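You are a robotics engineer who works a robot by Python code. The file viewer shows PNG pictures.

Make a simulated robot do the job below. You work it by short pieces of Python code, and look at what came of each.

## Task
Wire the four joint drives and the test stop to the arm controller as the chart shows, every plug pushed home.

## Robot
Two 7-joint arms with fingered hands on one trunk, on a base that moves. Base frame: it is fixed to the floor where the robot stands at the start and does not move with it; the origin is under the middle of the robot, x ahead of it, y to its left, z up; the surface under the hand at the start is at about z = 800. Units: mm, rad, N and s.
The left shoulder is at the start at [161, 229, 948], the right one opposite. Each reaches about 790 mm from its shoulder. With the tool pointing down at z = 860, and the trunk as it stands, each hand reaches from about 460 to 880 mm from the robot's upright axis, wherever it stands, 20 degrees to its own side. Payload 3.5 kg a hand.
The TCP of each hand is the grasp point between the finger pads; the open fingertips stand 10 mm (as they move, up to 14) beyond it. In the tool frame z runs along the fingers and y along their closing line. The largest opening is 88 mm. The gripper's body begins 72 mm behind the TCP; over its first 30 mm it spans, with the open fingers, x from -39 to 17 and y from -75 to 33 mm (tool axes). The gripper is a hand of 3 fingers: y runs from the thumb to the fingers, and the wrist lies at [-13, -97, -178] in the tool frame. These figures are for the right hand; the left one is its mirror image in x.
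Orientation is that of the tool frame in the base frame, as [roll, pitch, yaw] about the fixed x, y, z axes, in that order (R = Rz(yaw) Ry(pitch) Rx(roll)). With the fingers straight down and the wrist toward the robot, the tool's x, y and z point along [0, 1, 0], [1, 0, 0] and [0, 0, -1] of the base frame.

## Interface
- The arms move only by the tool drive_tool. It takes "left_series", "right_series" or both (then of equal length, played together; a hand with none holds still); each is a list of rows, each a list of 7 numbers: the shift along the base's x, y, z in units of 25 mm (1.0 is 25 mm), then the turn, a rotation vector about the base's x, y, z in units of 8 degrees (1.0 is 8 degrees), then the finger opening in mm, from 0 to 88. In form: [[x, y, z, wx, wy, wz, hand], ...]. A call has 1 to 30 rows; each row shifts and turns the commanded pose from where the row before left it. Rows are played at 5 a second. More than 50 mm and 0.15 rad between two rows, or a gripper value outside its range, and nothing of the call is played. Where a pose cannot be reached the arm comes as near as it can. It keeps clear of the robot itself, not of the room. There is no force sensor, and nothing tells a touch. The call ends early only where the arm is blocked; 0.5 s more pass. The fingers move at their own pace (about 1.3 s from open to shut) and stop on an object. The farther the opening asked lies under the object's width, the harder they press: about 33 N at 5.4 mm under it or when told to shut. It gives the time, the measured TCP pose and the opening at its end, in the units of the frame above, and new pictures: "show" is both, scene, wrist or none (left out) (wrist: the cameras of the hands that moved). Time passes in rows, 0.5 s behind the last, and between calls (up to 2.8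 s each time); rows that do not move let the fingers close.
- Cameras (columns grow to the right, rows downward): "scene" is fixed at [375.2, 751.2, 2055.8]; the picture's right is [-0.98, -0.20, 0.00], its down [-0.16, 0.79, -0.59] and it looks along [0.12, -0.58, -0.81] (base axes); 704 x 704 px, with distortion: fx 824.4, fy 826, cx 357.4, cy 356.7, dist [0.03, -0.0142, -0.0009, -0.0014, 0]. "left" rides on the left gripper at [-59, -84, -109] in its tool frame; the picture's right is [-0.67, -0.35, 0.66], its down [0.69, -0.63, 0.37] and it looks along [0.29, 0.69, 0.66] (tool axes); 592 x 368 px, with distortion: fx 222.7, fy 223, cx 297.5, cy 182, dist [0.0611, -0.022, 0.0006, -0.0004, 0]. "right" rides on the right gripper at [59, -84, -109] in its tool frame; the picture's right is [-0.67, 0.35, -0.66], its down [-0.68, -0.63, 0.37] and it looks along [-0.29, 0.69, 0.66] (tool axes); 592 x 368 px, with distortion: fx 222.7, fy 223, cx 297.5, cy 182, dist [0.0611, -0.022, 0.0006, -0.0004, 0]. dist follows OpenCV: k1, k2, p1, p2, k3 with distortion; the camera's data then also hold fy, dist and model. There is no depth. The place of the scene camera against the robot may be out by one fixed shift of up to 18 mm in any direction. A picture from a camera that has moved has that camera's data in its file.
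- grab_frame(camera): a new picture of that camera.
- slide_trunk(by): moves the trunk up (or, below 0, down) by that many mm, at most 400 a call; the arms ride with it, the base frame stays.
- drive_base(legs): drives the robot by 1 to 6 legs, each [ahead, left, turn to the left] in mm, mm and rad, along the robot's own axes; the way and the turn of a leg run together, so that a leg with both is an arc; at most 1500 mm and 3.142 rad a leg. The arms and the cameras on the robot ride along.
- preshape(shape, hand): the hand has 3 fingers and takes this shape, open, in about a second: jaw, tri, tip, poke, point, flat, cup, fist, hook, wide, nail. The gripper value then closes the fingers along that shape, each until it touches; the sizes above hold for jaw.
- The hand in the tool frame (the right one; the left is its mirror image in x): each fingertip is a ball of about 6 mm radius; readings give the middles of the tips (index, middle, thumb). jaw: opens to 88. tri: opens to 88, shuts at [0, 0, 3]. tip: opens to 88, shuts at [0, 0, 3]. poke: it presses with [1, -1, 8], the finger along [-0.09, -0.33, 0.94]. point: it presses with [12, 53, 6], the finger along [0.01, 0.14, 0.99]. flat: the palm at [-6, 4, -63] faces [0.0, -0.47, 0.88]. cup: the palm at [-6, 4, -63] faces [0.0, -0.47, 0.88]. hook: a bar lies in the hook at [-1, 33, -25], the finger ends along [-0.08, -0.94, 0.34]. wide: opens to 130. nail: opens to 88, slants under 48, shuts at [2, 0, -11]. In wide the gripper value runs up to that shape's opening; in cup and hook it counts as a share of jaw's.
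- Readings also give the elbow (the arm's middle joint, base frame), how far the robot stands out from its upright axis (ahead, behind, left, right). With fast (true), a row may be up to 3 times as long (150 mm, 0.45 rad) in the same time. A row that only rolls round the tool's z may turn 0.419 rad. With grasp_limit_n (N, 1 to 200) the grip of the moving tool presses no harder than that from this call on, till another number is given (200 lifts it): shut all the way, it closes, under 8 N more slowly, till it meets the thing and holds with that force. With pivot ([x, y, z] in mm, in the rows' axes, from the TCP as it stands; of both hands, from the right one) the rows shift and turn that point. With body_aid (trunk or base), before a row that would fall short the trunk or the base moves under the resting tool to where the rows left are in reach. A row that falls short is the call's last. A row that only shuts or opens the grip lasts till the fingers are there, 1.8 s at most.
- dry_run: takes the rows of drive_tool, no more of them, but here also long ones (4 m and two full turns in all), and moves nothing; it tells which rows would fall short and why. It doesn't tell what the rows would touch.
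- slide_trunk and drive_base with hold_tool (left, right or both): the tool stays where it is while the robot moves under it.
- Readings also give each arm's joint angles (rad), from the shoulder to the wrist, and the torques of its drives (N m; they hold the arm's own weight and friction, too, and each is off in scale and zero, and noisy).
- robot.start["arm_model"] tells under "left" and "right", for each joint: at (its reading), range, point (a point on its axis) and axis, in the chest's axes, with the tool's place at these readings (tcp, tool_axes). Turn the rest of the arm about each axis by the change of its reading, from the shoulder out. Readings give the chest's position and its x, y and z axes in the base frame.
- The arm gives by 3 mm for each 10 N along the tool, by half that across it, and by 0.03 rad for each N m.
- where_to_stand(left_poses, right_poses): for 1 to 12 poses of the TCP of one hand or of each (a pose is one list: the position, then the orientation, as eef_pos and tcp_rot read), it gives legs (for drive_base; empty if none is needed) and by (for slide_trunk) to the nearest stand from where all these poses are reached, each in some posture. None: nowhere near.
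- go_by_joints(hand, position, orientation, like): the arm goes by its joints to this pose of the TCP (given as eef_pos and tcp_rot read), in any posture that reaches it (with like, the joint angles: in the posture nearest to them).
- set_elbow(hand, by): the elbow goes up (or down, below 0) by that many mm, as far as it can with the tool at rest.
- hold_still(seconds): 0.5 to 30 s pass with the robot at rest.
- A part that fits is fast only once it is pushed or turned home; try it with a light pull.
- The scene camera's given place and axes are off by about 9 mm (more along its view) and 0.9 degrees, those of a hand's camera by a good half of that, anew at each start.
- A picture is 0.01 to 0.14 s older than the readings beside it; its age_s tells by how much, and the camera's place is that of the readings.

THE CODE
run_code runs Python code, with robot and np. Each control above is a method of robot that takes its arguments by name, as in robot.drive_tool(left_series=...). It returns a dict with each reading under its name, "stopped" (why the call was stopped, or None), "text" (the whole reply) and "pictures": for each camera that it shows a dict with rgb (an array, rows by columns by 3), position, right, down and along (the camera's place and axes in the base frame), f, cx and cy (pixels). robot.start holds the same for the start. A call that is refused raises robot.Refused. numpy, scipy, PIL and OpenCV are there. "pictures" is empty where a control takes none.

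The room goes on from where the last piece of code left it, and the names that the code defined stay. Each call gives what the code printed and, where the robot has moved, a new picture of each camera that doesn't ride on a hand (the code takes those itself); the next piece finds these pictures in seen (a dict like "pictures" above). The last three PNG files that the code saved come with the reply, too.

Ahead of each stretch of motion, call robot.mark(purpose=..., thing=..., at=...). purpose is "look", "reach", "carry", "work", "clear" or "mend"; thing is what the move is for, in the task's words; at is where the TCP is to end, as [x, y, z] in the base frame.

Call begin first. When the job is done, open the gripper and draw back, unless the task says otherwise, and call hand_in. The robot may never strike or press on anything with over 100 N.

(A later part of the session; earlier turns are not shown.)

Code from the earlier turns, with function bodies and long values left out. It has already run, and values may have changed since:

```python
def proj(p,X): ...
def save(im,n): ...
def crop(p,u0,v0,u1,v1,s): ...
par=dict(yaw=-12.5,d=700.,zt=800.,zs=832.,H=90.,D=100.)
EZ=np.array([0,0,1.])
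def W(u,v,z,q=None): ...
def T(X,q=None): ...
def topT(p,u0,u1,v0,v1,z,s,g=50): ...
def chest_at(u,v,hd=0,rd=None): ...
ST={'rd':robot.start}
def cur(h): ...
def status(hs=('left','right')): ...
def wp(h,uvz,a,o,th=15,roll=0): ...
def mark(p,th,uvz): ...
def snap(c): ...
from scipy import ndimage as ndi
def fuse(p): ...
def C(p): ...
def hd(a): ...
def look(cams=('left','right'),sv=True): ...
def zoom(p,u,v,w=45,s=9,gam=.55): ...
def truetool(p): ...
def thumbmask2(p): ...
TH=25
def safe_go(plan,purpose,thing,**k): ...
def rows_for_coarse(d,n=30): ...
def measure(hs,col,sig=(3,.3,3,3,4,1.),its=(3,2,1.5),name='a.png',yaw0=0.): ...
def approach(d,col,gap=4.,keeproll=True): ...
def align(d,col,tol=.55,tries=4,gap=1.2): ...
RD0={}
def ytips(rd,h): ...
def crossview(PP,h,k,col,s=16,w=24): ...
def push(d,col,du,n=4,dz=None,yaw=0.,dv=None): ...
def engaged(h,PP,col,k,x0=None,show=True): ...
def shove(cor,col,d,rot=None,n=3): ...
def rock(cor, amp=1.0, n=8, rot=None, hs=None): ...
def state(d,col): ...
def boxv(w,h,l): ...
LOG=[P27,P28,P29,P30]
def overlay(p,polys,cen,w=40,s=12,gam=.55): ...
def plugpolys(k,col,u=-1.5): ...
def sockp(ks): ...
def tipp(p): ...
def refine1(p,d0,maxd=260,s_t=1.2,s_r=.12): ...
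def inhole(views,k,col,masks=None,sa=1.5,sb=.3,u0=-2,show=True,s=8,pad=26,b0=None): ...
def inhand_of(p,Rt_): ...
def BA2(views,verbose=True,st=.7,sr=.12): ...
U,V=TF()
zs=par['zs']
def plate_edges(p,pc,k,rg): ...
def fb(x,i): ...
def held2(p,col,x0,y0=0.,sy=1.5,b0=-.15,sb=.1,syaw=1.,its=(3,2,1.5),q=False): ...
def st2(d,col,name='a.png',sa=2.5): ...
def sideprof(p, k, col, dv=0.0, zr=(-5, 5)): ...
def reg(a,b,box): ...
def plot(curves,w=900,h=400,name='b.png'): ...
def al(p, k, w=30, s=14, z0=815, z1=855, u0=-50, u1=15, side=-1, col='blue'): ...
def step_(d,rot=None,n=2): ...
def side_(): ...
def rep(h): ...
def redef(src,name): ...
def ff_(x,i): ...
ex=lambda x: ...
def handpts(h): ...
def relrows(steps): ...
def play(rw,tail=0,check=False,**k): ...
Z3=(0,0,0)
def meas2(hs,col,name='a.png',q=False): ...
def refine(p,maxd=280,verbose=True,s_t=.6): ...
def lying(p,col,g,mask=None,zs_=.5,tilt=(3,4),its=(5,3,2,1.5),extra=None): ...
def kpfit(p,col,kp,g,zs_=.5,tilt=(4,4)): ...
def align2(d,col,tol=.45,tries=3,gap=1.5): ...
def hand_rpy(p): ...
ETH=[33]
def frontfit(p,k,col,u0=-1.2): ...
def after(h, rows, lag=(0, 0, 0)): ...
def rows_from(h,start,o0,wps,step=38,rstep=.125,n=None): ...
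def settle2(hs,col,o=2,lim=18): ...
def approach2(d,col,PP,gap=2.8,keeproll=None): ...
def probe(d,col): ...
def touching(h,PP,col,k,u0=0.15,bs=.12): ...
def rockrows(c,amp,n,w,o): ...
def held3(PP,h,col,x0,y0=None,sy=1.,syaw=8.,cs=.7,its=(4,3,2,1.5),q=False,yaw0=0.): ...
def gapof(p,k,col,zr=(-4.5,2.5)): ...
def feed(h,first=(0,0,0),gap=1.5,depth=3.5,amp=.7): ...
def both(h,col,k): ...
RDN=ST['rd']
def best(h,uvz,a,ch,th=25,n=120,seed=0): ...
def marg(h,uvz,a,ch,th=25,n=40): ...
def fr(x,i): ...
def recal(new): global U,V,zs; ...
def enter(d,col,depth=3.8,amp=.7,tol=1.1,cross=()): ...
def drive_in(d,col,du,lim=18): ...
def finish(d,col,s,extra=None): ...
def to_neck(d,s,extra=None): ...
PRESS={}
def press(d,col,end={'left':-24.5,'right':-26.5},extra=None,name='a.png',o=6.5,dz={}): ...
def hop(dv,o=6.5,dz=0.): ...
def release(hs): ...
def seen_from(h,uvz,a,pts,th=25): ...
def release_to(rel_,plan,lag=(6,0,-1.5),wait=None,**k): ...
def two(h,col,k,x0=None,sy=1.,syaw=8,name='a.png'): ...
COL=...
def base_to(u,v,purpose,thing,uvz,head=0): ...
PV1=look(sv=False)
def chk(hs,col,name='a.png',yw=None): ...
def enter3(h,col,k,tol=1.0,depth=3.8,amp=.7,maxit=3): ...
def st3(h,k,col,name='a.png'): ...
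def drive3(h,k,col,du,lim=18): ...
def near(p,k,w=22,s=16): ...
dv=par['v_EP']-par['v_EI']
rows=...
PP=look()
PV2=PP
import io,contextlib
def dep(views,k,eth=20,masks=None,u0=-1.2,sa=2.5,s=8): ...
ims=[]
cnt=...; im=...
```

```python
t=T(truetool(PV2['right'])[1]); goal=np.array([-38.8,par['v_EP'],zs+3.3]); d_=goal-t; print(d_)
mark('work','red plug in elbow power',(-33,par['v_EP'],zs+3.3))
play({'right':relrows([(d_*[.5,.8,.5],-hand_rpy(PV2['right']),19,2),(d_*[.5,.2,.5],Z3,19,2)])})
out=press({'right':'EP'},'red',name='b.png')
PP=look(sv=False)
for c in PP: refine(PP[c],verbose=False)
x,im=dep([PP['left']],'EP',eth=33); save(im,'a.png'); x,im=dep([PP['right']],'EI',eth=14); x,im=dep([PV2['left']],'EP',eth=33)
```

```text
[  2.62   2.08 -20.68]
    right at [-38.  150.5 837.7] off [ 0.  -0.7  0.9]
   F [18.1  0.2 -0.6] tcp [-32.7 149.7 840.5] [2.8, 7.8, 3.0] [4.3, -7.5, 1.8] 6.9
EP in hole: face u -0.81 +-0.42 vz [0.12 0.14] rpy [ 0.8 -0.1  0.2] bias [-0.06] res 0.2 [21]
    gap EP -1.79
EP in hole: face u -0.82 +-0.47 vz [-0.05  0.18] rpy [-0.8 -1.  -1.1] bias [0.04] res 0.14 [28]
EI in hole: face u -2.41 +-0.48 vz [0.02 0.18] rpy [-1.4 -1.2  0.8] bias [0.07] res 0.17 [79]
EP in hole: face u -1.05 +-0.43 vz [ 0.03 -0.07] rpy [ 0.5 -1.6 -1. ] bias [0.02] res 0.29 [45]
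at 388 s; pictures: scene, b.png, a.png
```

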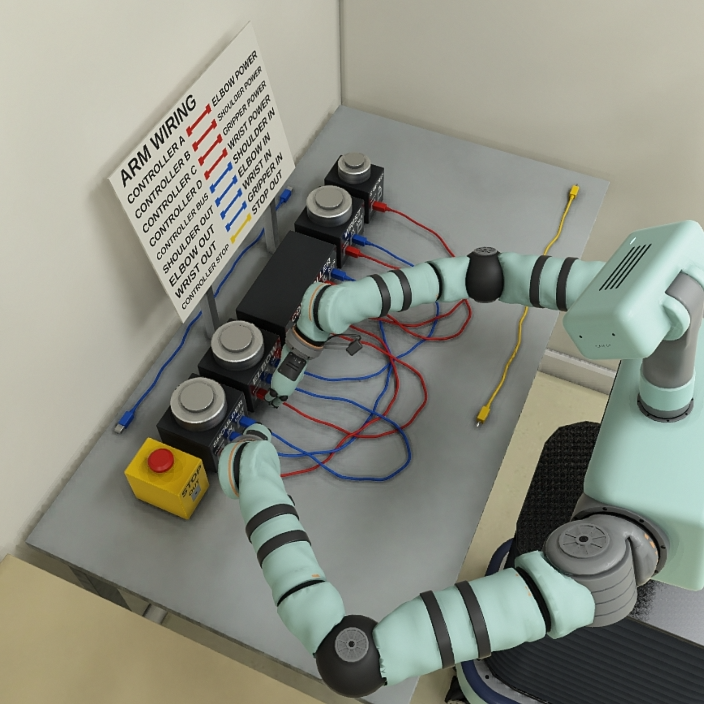

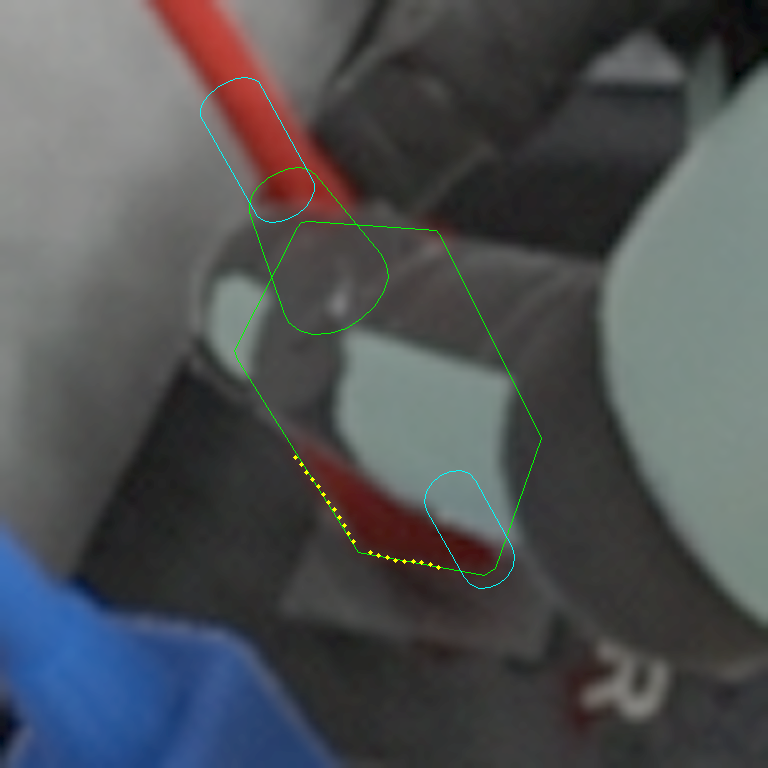

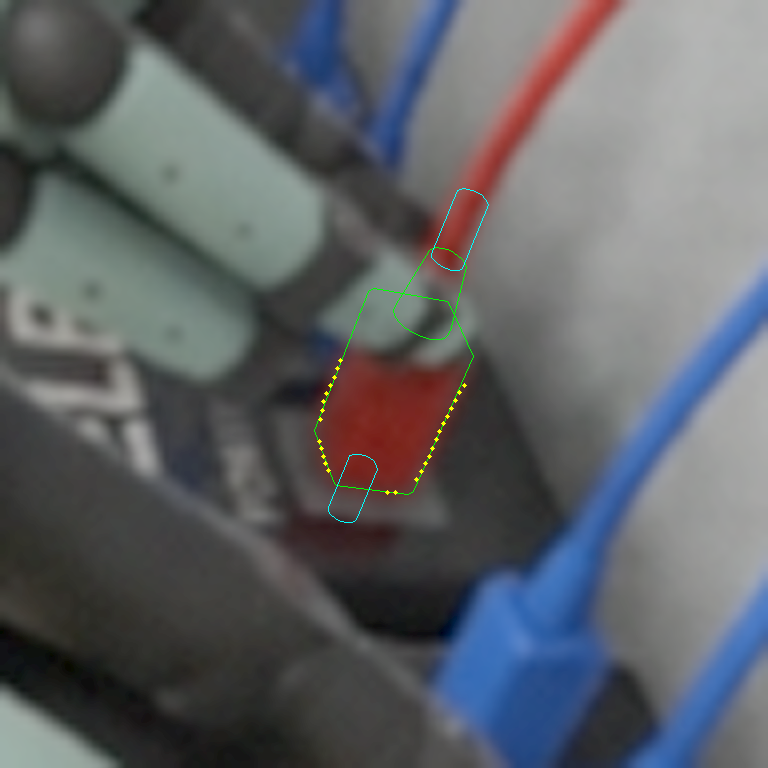

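```python
def rectplane(p,o,ex,ey,xr,yr,s=20):
    xs=np.arange(xr[0],xr[1],1/s); ys=np.arange(yr[0],yr[1],1/s); X=o+xs[None,:,None]*ex+ys[:,None,None]*ey
    uv=proj(C(p),X); im=np.stack([ndi.map_coordinates(p['rgb'][...,c].astype(float),[uv[...,1],uv[...,0]],order=3) for c in range(3)],-1)
    return (255*(np.clip(im,0,255)/255)**.5).astype(np.uint8).copy()
def faces(p,k,s=16):
    sg=np.sign(T(C(p)['position'])[1]-par['v_'+k]); out=[]
    for o,ey in ((W(0,par['v_'+k],zs+6.5),V),(W(0,par['v_'+k]+sg*6.65,zs),-EZ)):
        im=rectplane(p,o,U,ey,(-34,14),(-13,13),s)
        for u_,cl in ((0,(255,255,0)),(-27.1,(0,255,0))):
            a=int((u_+34)*s); im[::6,a]=cl
        for y in (-6.6,6.6): im[int((y+13)*s),::6]=(0,255,0)
        out.append(im)
    return np.hstack(out)
qEI=PP['right']; qEO=PRESS['EI2']; qWI=PRESS['WP2']
save(np.vstack([faces(qEI,'EI'),faces(qEO,'EO'),faces(qWI,'WI')]),'a.png')
```

```text
at 388 s; pictures: a.png
```

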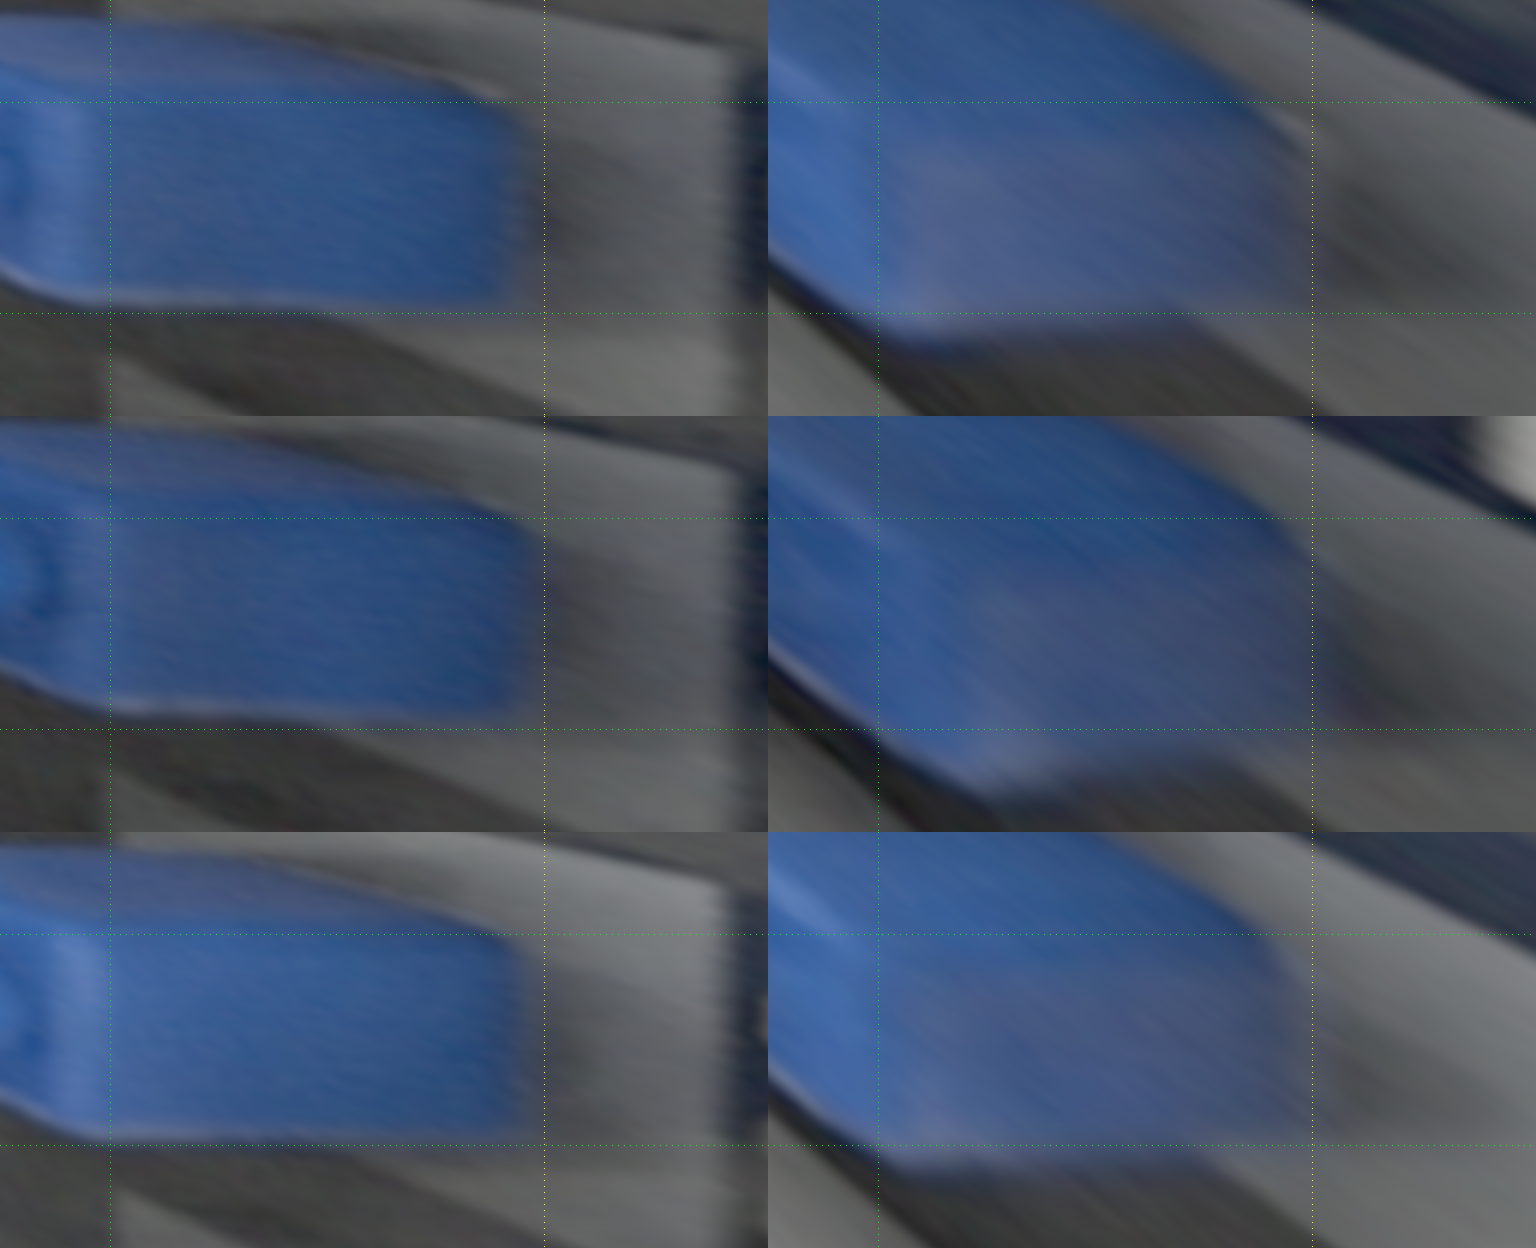

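```python
q0=PP
play({'right':rockrows((4,0,-.3),.8,6,(0,0,0),4.5)})
p=rep('right'); x,im=frontfit(p,'EP','red'); print(gapof(p,'EP','red')); PRESS['EP2']=p
pl_=fuse(snap('left')); refine(pl_,verbose=False); x,im=dep([pl_],'EP',eth=33)
save(np.vstack([faces(q0['right'],'EP'),faces(p,'EP'),faces(q0['left'],'EP'),faces(pl_,'EP')]),'a.png')
```

```text
F [29.5 -0.3 -2.3] tcp [-30.9 150.6 841.2] [2.8, 7.8, 3.0] [5.4, -8.3, 2.3] 4.9
EP in hole: face u -0.93 +-0.41 vz [0.1  0.12] rpy [ 2.6 -0.2  0.3] bias [-0.06] res 0.22 [23]
-1.88
EP in hole: face u -0.83 +-0.47 vz [-0.05  0.16] rpy [-0.9 -0.2 -0.6] bias [0.04] res 0.13 [27]
at 390 s; pictures: scene, a.png
```

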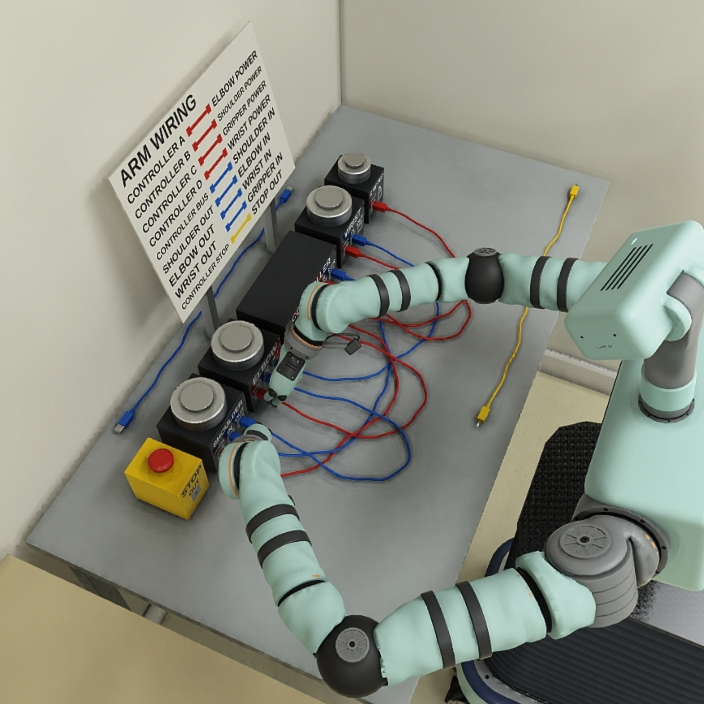

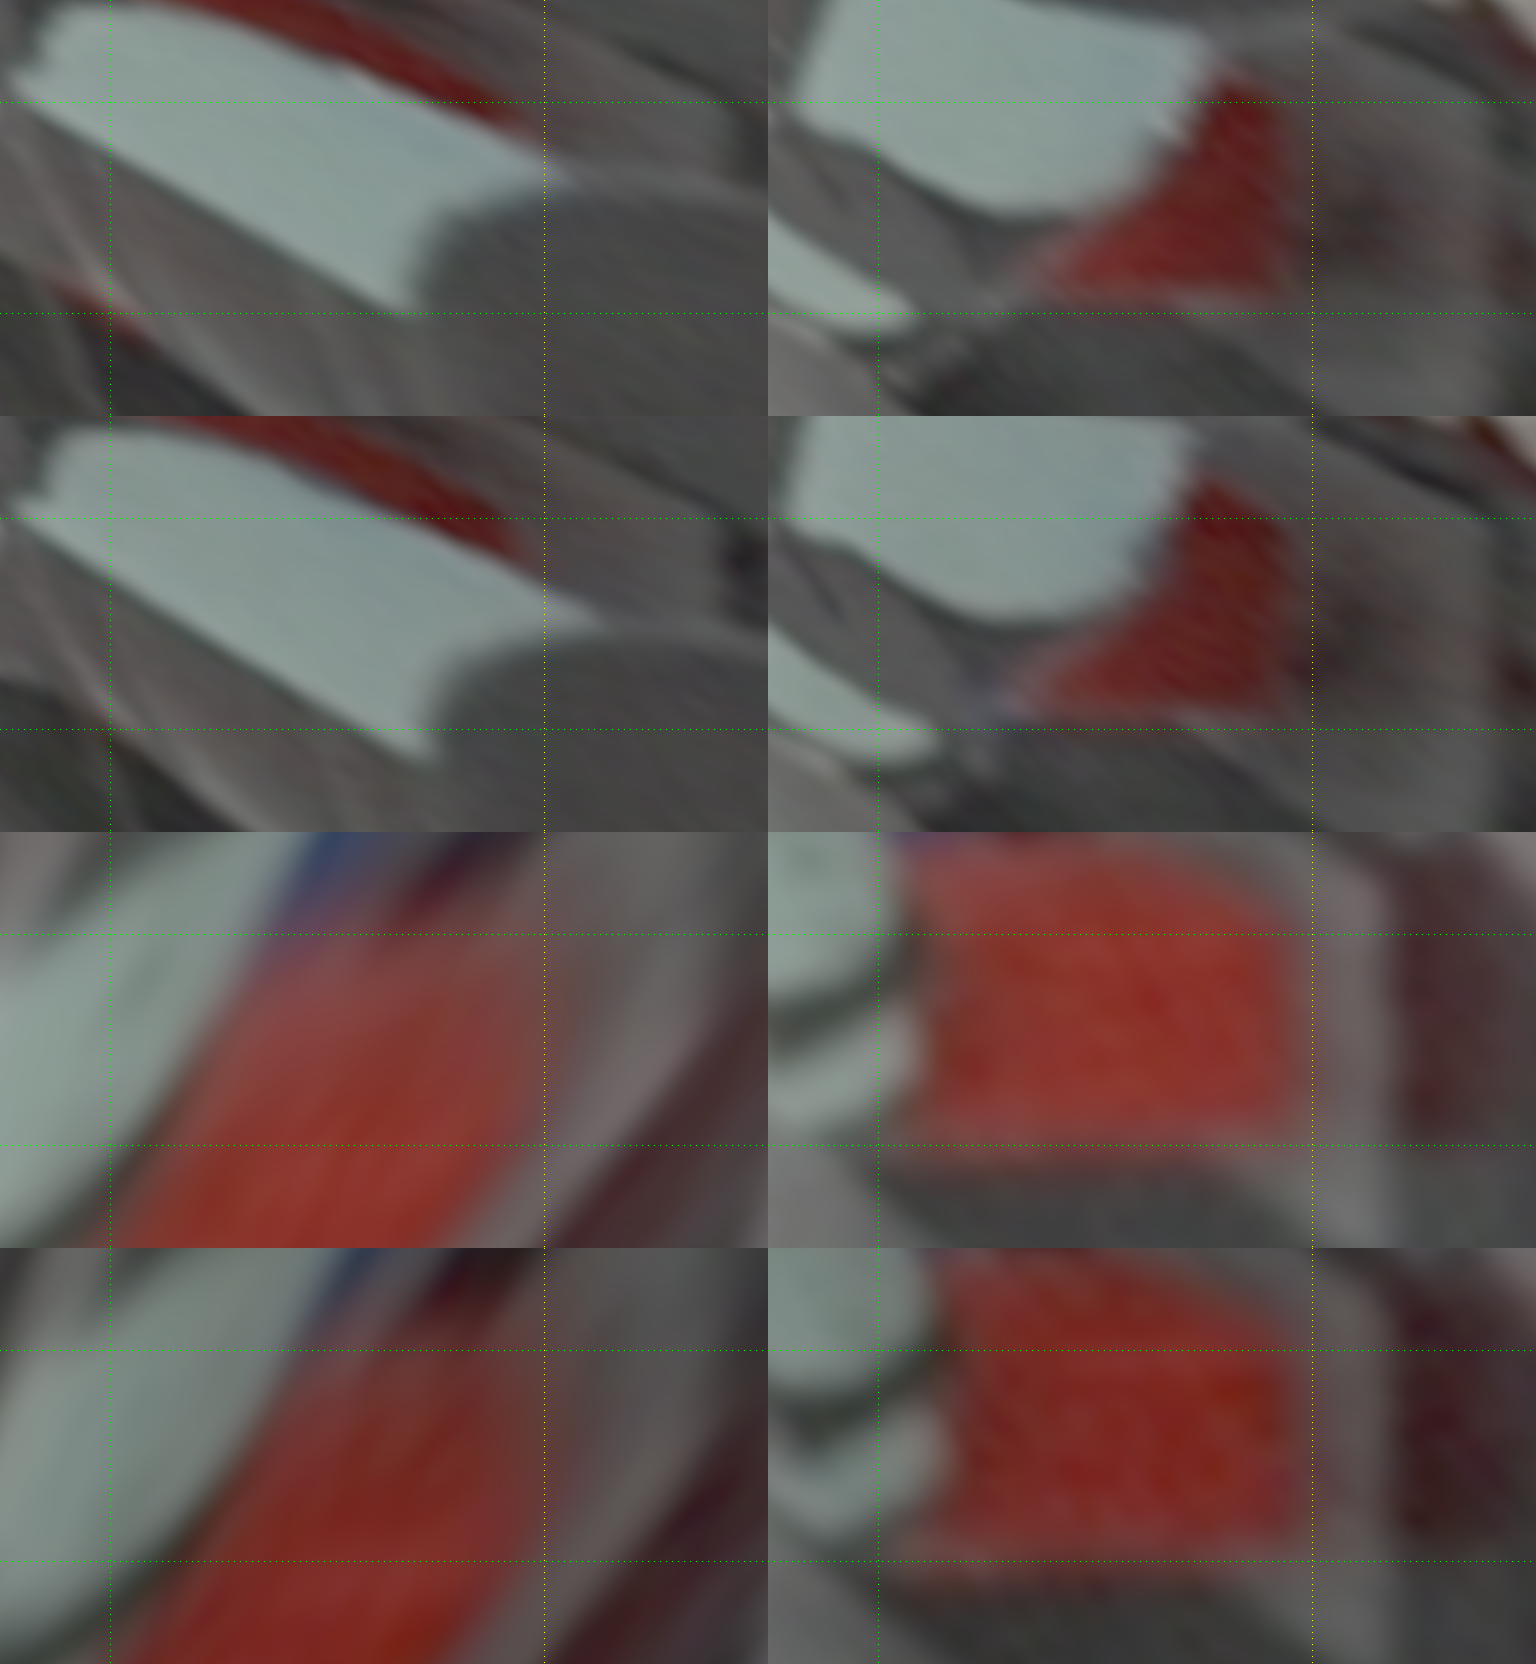

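```python
dv=par['v_EI']-par['v_EP']
mark('mend','blue plug in elbow IN',(-40,par['v_EI'],zs+3.3))
rows=relrows([((-12,0,0),Z3,4.5,1),((-5.5,0,0),Z3,19,1),((-1.5,0,16),Z3,19,2),((0,dv*.25,7),Z3,19,1),((0,dv*.5,0),Z3,19,2),((0,dv*.25,-7),Z3,19,1),((1.5,0,-15),Z3,19,2)])
play({'right':rows,'left':relrows([(Z3,Z3,24,4),((0,-30,0),Z3,24,5)])}); status()
PP=look(sv=False)
for c in PP: refine(PP[c])
print(T(truetool(PP['right'])[1]).round(1),hand_rpy(PP['right']).round(1))
x,im=dep([PP['right'],PP['left']],'EI',eth=33,masks=[thumbmask2(PP['right']),None],u0=-1.8); save(im,'a.png')
```

```text
left T [-48.8 258.6 868.3] open 27.0 elbow [-353.  528. 1046.] q [ 1.42  1.06 -1.1   1.57  1.84 -0.93 -0.57]
right T [-38.5 113.8 837.1] open 20.7 elbow [-308. -184.  966.] q [ 1.35  0.52 -0.82  1.29  1.57 -1.19 -0.53]
left refined [-0.08 -0.09  0.33] [ 0.01 -0.02 -0.06] n 89 / 97 ['EP', 'SI', 'SO', 'SP'] res 0.11 [75, 75, 75, 75, 75]
right refined [-0.09  0.24  0.22] [ 0.02 -0.01  0.01] n 39 / 50 ['EI', 'EO'] res 0.09 [34, 34, 34, 34, 34]
[-39.4 113.9 837.9] [-0.1 -0.1 -0.2]
EI in hole: face u -2.18 +-0.51 vz [0.11 0.01] rpy [ 0.1 -1.1  1.4] bias [0.08 0.05] res 0.37 [24, 15]
at 393 s; pictures: scene, a.png
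```

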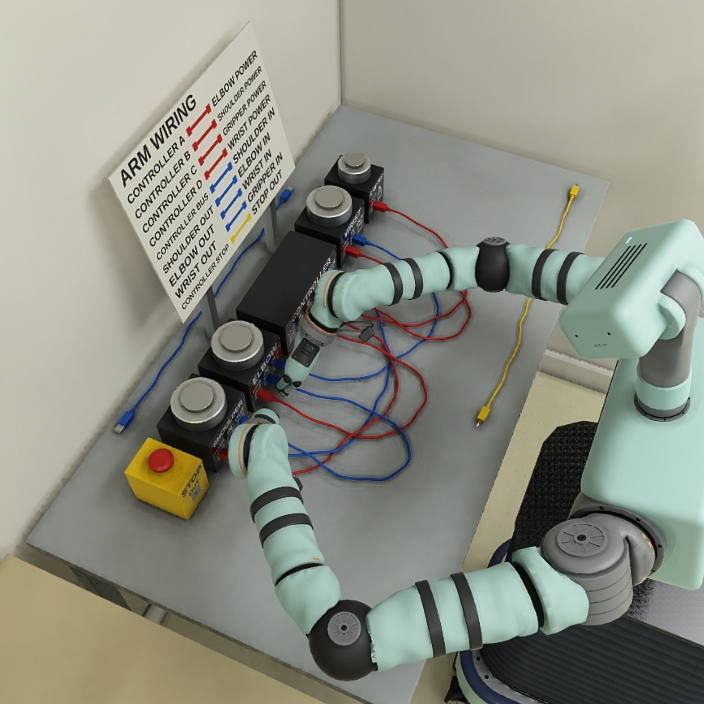

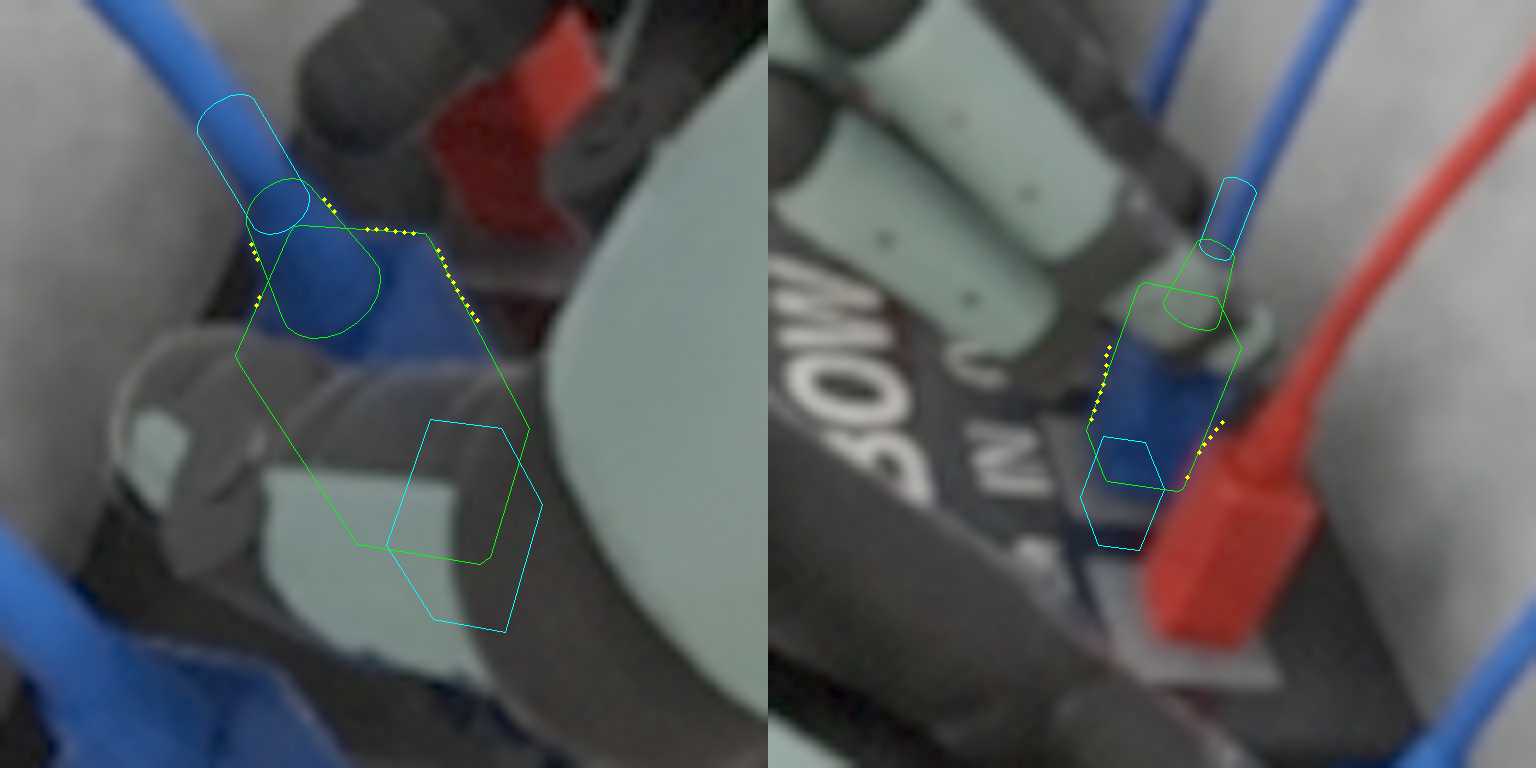

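```python
RD0['right']=ST['rd']
mark('work','blue plug in elbow IN',(-32,par['v_EI'],zs+3.3))
play({'right':np.r_[relrows([((0,1.2,.7),Z3,4.5,1),(Z3,Z3,4.5,2)]),rockrows((14,-.6,0),1.1,12,(0,0,0),4.5)]})
p=rep('right'); x,im=frontfit(p,'EI','blue'); print(gapof(p,'EI','blue')); PRESS['EI3']=p
pl_=fuse(snap('left')); refine(pl_,verbose=False); PRESS['EI3l']=pl_
save(np.vstack([faces(PRESS['EI2'],'EI'),faces(p,'EI'),faces(PP['left'],'EI'),faces(pl_,'EI')]),'a.png')
```

```text
F [20.5 -4.6 -1. ] tcp [-33.6 116.9 841.3] [2.3, 4.7, 3.1] [1.2, -9.9, 1.4] 4.1
EI in hole: face u -0.95 +-0.82 vz [-0.16 -0.18] rpy [-0.2 -0.3  0.4] bias [-0.04] res 0.38 [9]
-0.98
at 396 s; pictures: scene, a.png
```

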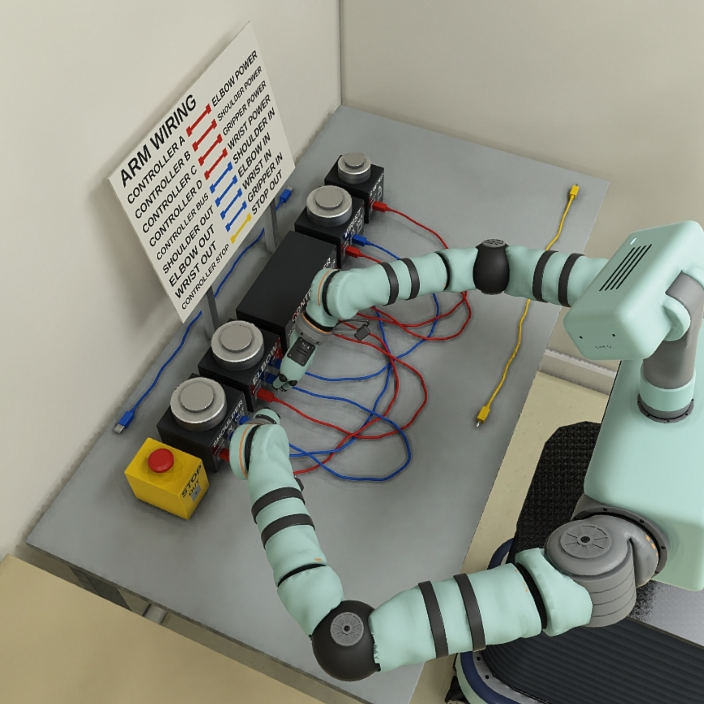

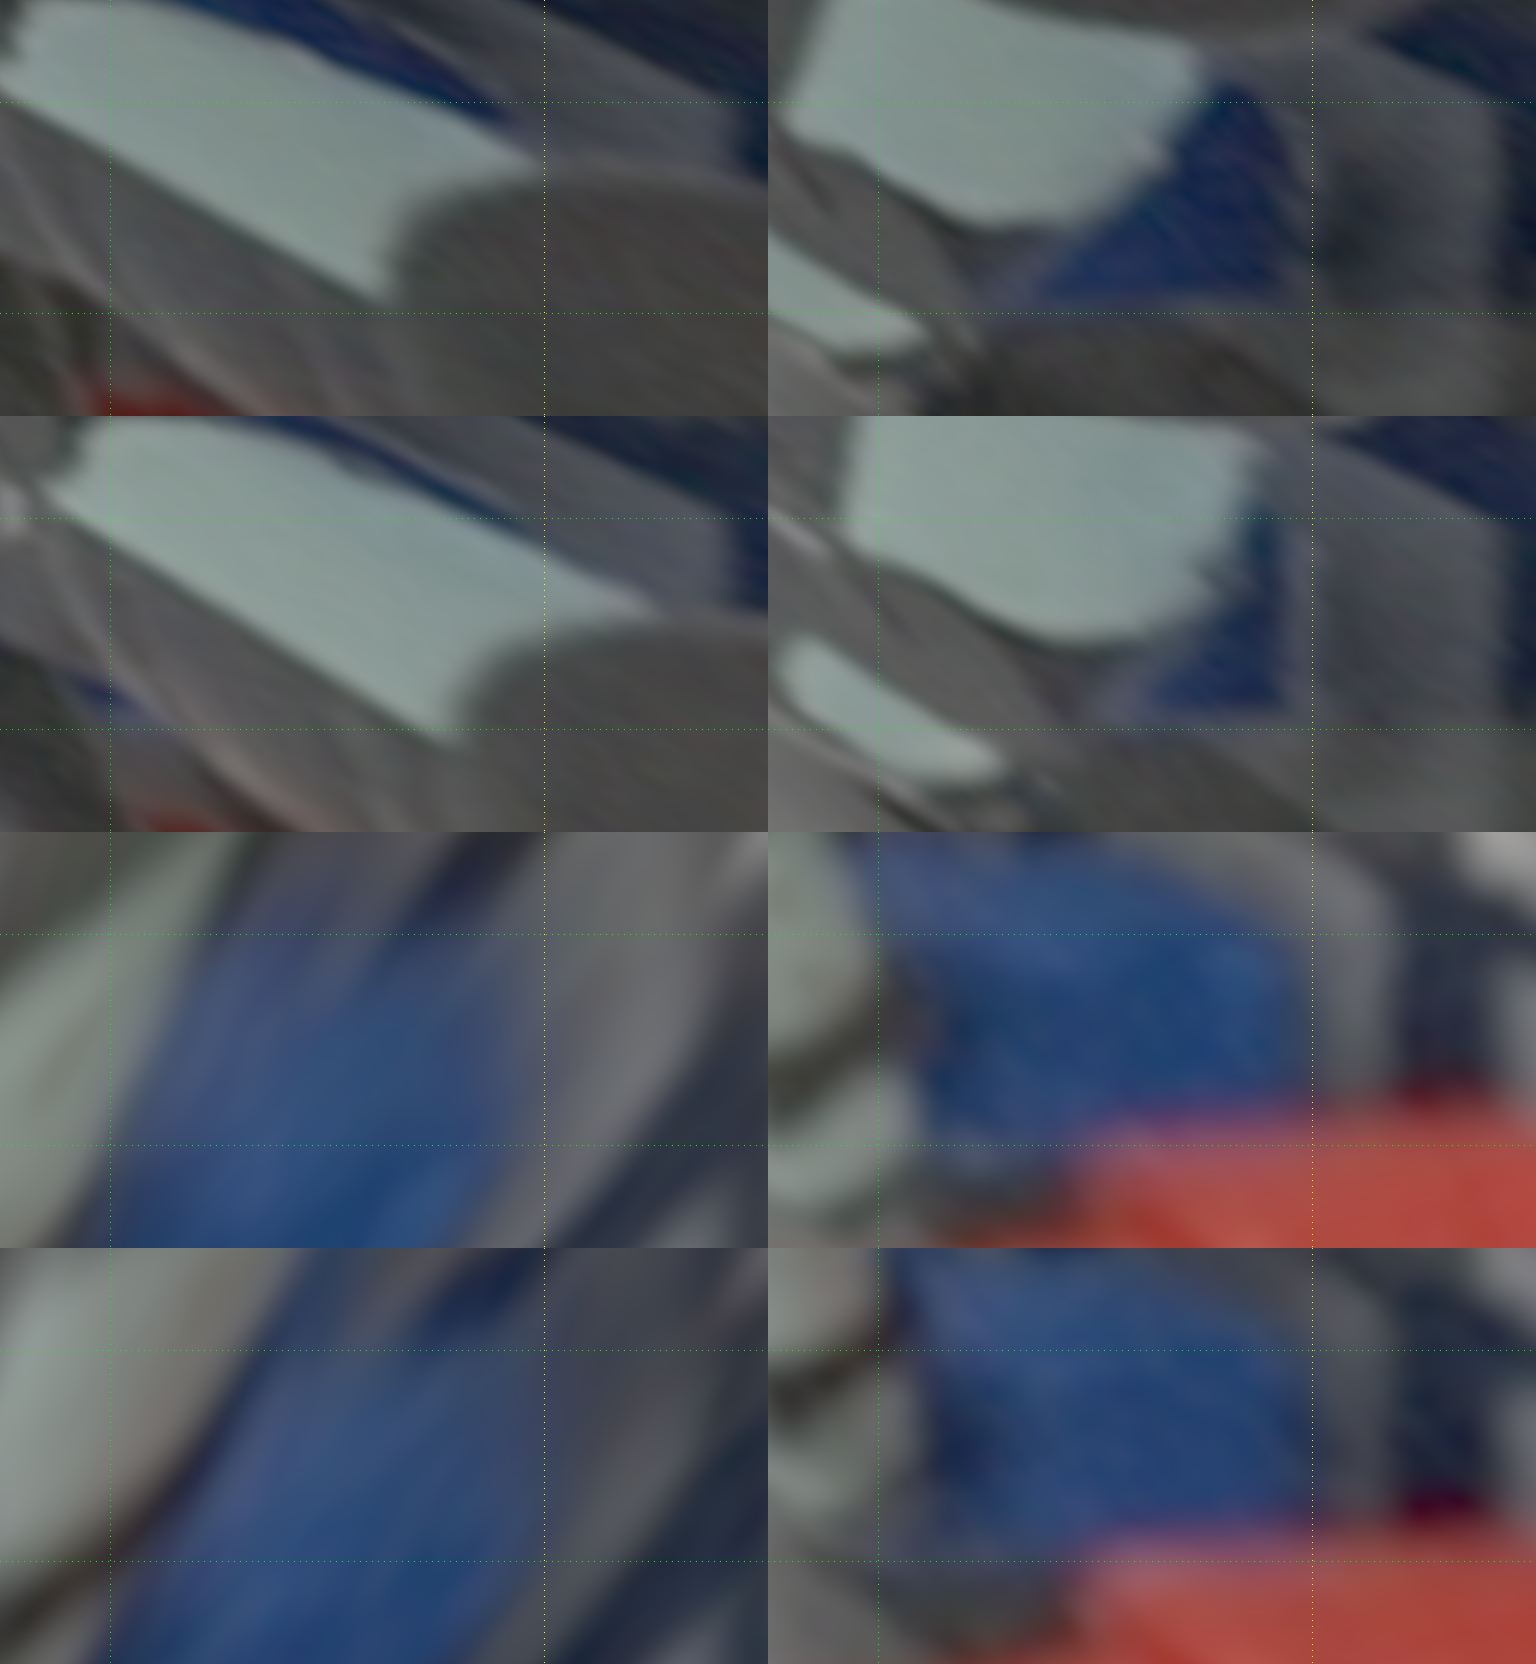

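```python
def quiet(f,*a,**k):
    b=io.StringIO()
    with contextlib.redirect_stdout(b): r=f(*a,**k)
    return r,b.getvalue()
def visible(p,k):
    c=proj(C(p),W(-20,par['v_'+k],zs)); d=np.linalg.norm(W(-20,par['v_'+k],zs)-p['position']); return 20<c[0]<572 and 20<c[1]<348 and d<290 and (W(-20,par['v_'+k],zs)-p['position'])@p['along']>30
pairs=[L for L in LOG if 'left' in L and 'right' in L and L['left'].get('E') and L['right'].get('E')]
print(len(pairs))
for L in pairs[-26:]:
    tl,tr=T(truetool(L['left'])[1]),T(truetool(L['right'])[1]); o=[]
    for k in ('A','B','C','D','BUS','WI','EO','EP','SI','SP'):
        if visible(L['left'],k) and visible(L['right'],k):
            try:
                (x,im),t=quiet(dep,[L['left'],L['right']],k,eth=33)
                n=eval(t[t.rindex('['):]); e=float(t.split('res')[1].split()[0]); sd=float(t.split('+-')[1].split()[0])
                if min(n)>=14 and e<.32 and sd<.35: o.append('%s %.2f(%.2f,%.2f)'%(k,x[0],sd,e))
            except Exception as ex: pass
    print(tl.round(0),tr.round(0),' '.join(o))
```

```text
33
[-33.  82. 838.] [ -33. -255.  840.] 
[-27.  82. 840.] [ -30. -255.  842.] 
[-20.  82. 840.] [ -30. -254.  842.] 
[-38.  83. 836.] [ -35. -256.  841.] 
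[-40. -86. 839.] [ -42. -359.  839.] WI -1.05(0.29,0.20)
[-32. -86. 839.] [ -29. -359.  839.] WI -0.93(0.24,0.22)
[-32. -86. 839.] [ -28. -358.  839.] WI -0.74(0.25,0.25)
[-31. -87. 840.] [ -29. -358.  839.] WI -0.78(0.23,0.23)
[-26. -87. 841.] [ -24. -356.  839.] WI -0.64(0.24,0.23)
[-19. -86. 840.] [ -17. -358.  840.] WI -0.62(0.23,0.24)
[-39. -52. 838.] [ -39. -358.  838.] 
[ -34. -121.  842.] [ -52. -263.  867.] BUS -1.03(0.26,0.26)
[-52. -80. 870.] [ -32. -222.  840.] B -1.45(0.20,0.18) C -1.37(0.23,0.19) BUS -1.04(0.19,0.27)
[-51. -80. 870.] [ -31. -220.  839.] B -1.27(0.20,0.22) C -1.06(0.21,0.21) BUS -0.77(0.19,0.30)
[-51. -80. 870.] [ -32. -221.  839.] B -1.34(0.20,0.21) C -1.19(0.21,0.19) D -0.74(0.18,0.29) BUS -0.99(0.19,0.25)
[-51. -80. 870.] [ -32. -221.  840.] B -1.26(0.20,0.19) C -1.16(0.22,0.19) D -0.78(0.18,0.30) BUS -0.93(0.19,0.30)
[-52. -79. 870.] [ -26. -221.  840.] B -1.55(0.19,0.15) C -1.44(0.20,0.16) D -1.09(0.15,0.29) BUS -1.07(0.20,0.25)
[-52. -79. 871.] [ -19. -220.  839.] B -1.31(0.18,0.20) C -1.03(0.20,0.18) BUS -0.79(0.18,0.28)
[-47. 214. 840.] [-58.  68. 869.] EP -1.37(0.19,0.31)
[-33. 212. 839.] [-58.  67. 869.] 
[-28. 211. 840.] [-58.  67. 870.] EP -1.40(0.17,0.29)
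[-19. 211. 840.] [-58.  67. 870.] EP -1.18(0.16,0.25)
[-51. 260. 867.] [-42. 119. 840.] EP -2.09(0.24,0.31) SI -1.81(0.25,0.27)
[-50. 260. 867.] [-33. 115. 838.] EP -1.36(0.19,0.17) SI -1.52(0.23,0.20)
[-51. 260. 868.] [-27. 115. 839.] EP -1.26(0.14,0.21) SI -1.54(0.25,0.21)
[-51. 260. 867.] [-18. 116. 839.] EP -1.34(0.15,0.18) SI -1.46(0.24,0.25)
at 396 s; pictures: none, as the robot has not moved
```

```python
save(crop(PV1['left'],0,0,592,368,2.5),'left.png')
for bu,bv in [(-780,-60),(-820,-60),(-860,-60),(-860,-110),(-860,0),(-900,-60)]:
    c=chest_at(bu,bv,0,RDN); o=[]
    for h,uvz,a in (('left',(-372,8,812),90),('right',(-369,-595,812),-90)):
        m=marg(h,uvz,a,c); o.append(None if m is None else (round(m[0],2),m[1].round(1).tolist(),m[2].round(0).tolist()))
    print(bu,bv,o)
for bv in (60,110,160):
    c=chest_at(-696,bv,0,RDN)
    for h,k in (('left','STOP'),('right','CS')):
        m=marg(h,(-14,par['v_'+k],840),0,c); print(bv,h,k,None if m is None else (round(m[0],2),m[1].round(1).tolist(),m[2].round(0).tolist()))
```

```text
-780 -60 [(np.float64(0.33), [2.1, 0.5, -1.9, 2.2, 1.7, -1.9, 2.7], [-388.0, 150.0, 1162.0]), (np.float64(0.39), [0.4, 2.1, -0.9, 2.1, 0.6, -0.7, 1.4], [-663.0, -573.0, 1184.0])]
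-820 -60 [(np.float64(0.46), [2.0, 0.5, -1.8, 2.1, 1.7, -2.0, 2.5], [-421.0, 182.0, 1133.0]), (np.float64(0.51), [0.3, 1.9, -0.7, 2.0, 0.9, -0.8, 1.2], [-693.0, -586.0, 1147.0])]
-860 -60 [(np.float64(0.59), [1.9, 0.6, -1.8, 1.9, 1.6, -2.0, 2.4], [-459.0, 199.0, 1111.0]), (np.float64(0.65), [0.3, 1.7, -0.4, 1.9, 1.0, -1.0, 0.9], [-725.0, -596.0, 1085.0])]
-860 -110 [(np.float64(0.47), [1.8, 0.7, -1.7, 2.0, 1.5, -2.0, 2.3], [-468.0, 203.0, 1104.0]), (np.float64(0.52), [0.4, 1.6, -0.4, 2.0, 1.0, -1.2, 1.0], [-716.0, -646.0, 1060.0])]
-860 0 [(np.float64(0.65), [2.0, 0.4, -1.8, 1.7, 1.7, -2.0, 2.3], [-460.0, 199.0, 1112.0]), (np.float64(0.79), [0.4, 1.8, -0.6, 1.7, 1.1, -0.7, 0.7], [-723.0, -534.0, 1106.0])]
-900 -60 [(np.float64(0.73), [1.8, 0.6, -1.7, 1.8, 1.6, -1.9, 2.2], [-498.0, 205.0, 1096.0]), (np.float64(0.8), [0.4, 1.2, -0.1, 1.7, 1.1, -1.3, 0.6], [-749.0, -578.0, 963.0])]
60 left STOP (np.float64(0.91), [1.1, 0.8, -0.2, 0.9, 1.9, -1.7, -1.2], [-360.0, 449.0, 958.0])
60 right CS (np.float64(1.02), [1.4, 0.6, -1.0, 1.1, 1.8, -1.1, -0.8], [-311.0, -248.0, 1001.0])
110 left STOP (np.float64(1.02), [1.1, 0.7, -0.2, 1.1, 1.8, -1.7, -1.0], [-357.0, 480.0, 942.0])
110 right CS (np.float64(1.05), [1.3, 0.7, -0.8, 1.1, 1.8, -1.2, -0.8], [-326.0, -223.0, 977.0])
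160 left STOP (np.float64(1.06), [1.1, 0.7, -0.3, 1.1, 1.8, -1.5, -1.0], [-351.0, 521.0, 944.0])
160 right CS (np.float64(1.07), [1.2, 0.7, -0.5, 1.1, 1.8, -1.4, -0.9], [-340.0, -188.0, 957.0])
at 396 s; pictures: left.png
```

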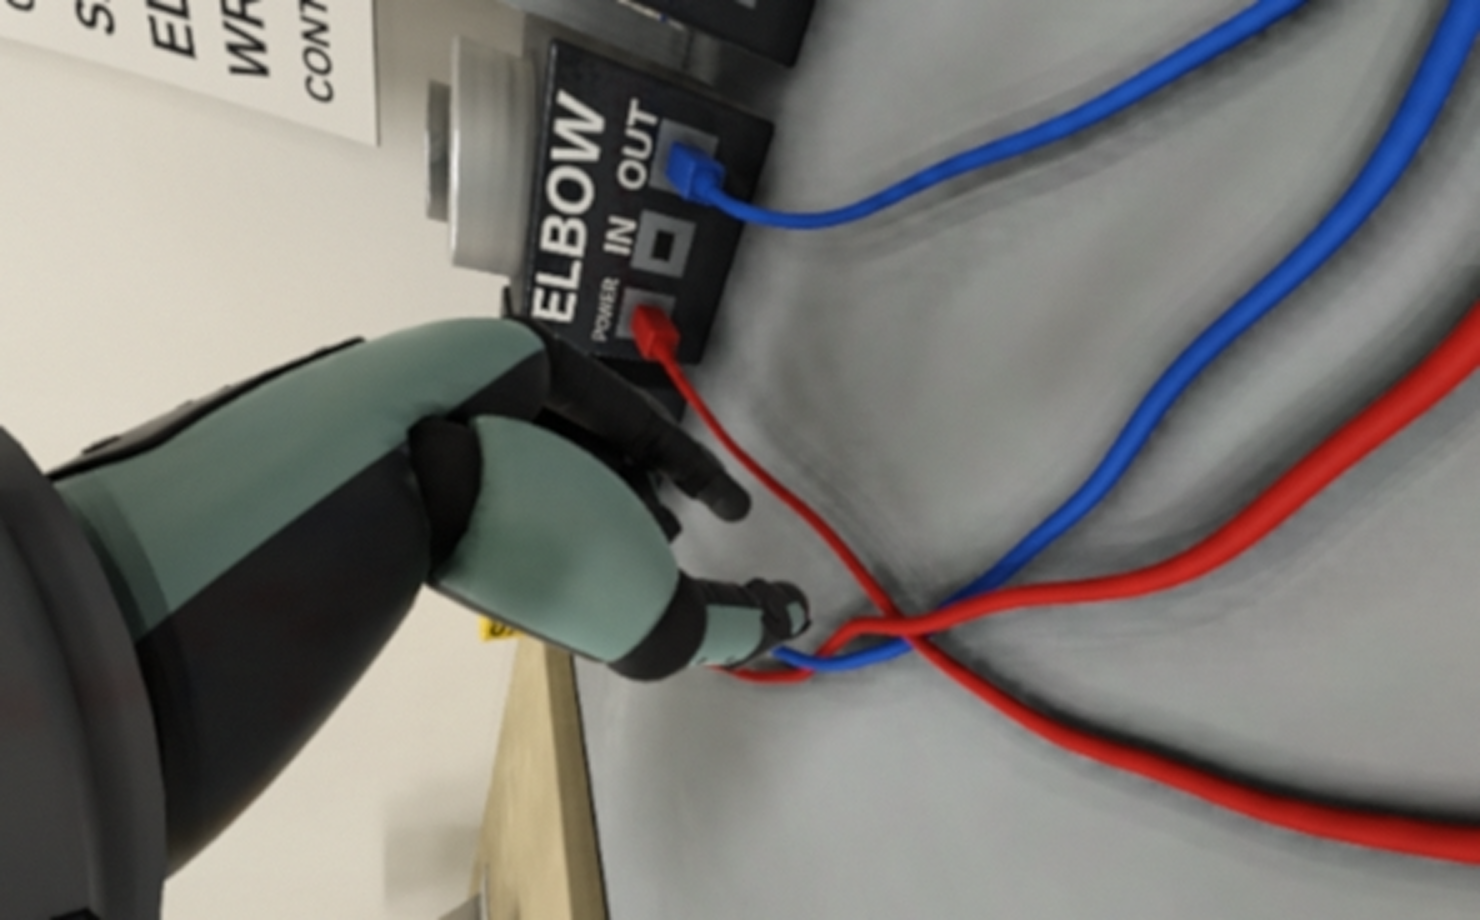

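```python
for bu,bv in [(-830,60),(-830,105),(-860,105)]:
    c=chest_at(bu,bv,0,RDN); o=[]
    for h,uvz,a in (('left',(-372,8,812),90),('right',(-369,-595,812),-90)):
        m=marg(h,uvz,a,c); o.append(None if m is None else (round(m[0],2),m[1].round(1).tolist(),m[2].round(0).tolist()))
    print(bu,bv,o)
sc=snap('scene'); save(topT(C(sc),-440,-230,-680,250,806,1.7),'top.png')
x,y,a=ST['rd']['robot x, y, heading']; print(T([x,y,0]))
du,dv=-150,-45
rw=release_to(['right'],{'right':[wp('right',(-95,40,895),hd(-15),24,TH),wp('right',(-175,-300,915),hd(-58),24,TH),wp('right',(-369-du,-595-dv,850),hd(-90),24,TH)],'left':[wp('left',(-130,170,895),hd(45),24,TH),wp('left',(-372-du,8-dv,852),hd(90),24,TH)]},wait=5,step=44)
n=max(len(x) for x in rw.values()); rr={h:np.r_[x,np.tile(np.r_[np.zeros(6),x[-1,6]],(n-len(x),1))] for h,x in rw.items()}
print(n,robot.dry_run(**{h+'_series':x.tolist() for h,x in rr.items()})['text'])
pts={h:T(cur(h)[1])+np.array([T(x+W(0,0,0)) for x in np.cumsum(rr[h][:,:3],0)*25]) for h in rr}
print(np.linalg.norm(pts['left']-pts['right'],axis=1).round(0))
```

```text
-830 60 [(np.float64(0.59), [2.0, 0.2, -1.8, 1.6, 1.8, -2.0, 2.4], [-444.0, 197.0, 1114.0]), (np.float64(0.69), [0.4, 1.9, -0.7, 1.6, 1.2, -0.4, 0.5], [-702.0, -470.0, 1131.0])]
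-830 105 [(np.float64(0.45), [2.0, 0.1, -1.7, 1.4, 1.8, -2.0, 2.4], [-456.0, 208.0, 1092.0]), (np.float64(0.76), [0.4, 1.8, -0.7, 1.4, 1.6, -0.4, 0.0], [-699.0, -428.0, 1112.0])]
-860 105 [(np.float64(0.46), [1.9, 0.1, -1.6, 1.3, 1.7, -2.1, 2.3], [-482.0, 216.0, 1071.0]), (np.float64(0.96), [0.3, 1.6, -0.4, 1.2, 1.5, -0.6, -0.0], [-723.0, -432.0, 1058.0])]
[-692.19  104.75    0.  ]
22 every row is in reach
left fingertips at the last pose, as now bent (base frame): [[478.0, -60.0, 849.0], [454.0, -67.0, 891.0], [442.0, -52.0, 850.0]]
right fingertips at the last pose, as now bent (base frame): [[327.0, -645.0, 845.0], [321.0, -632.0, 890.0], [312.0, -641.0, 846.0]]
[145. 145. 144. 143. 155. 176. 202. 224. 247. 273. 299. 326. 353. 380. 406. 430. 455. 483. 517. 558. 589. 603.]
at 396 s; pictures: scene, top.png
```

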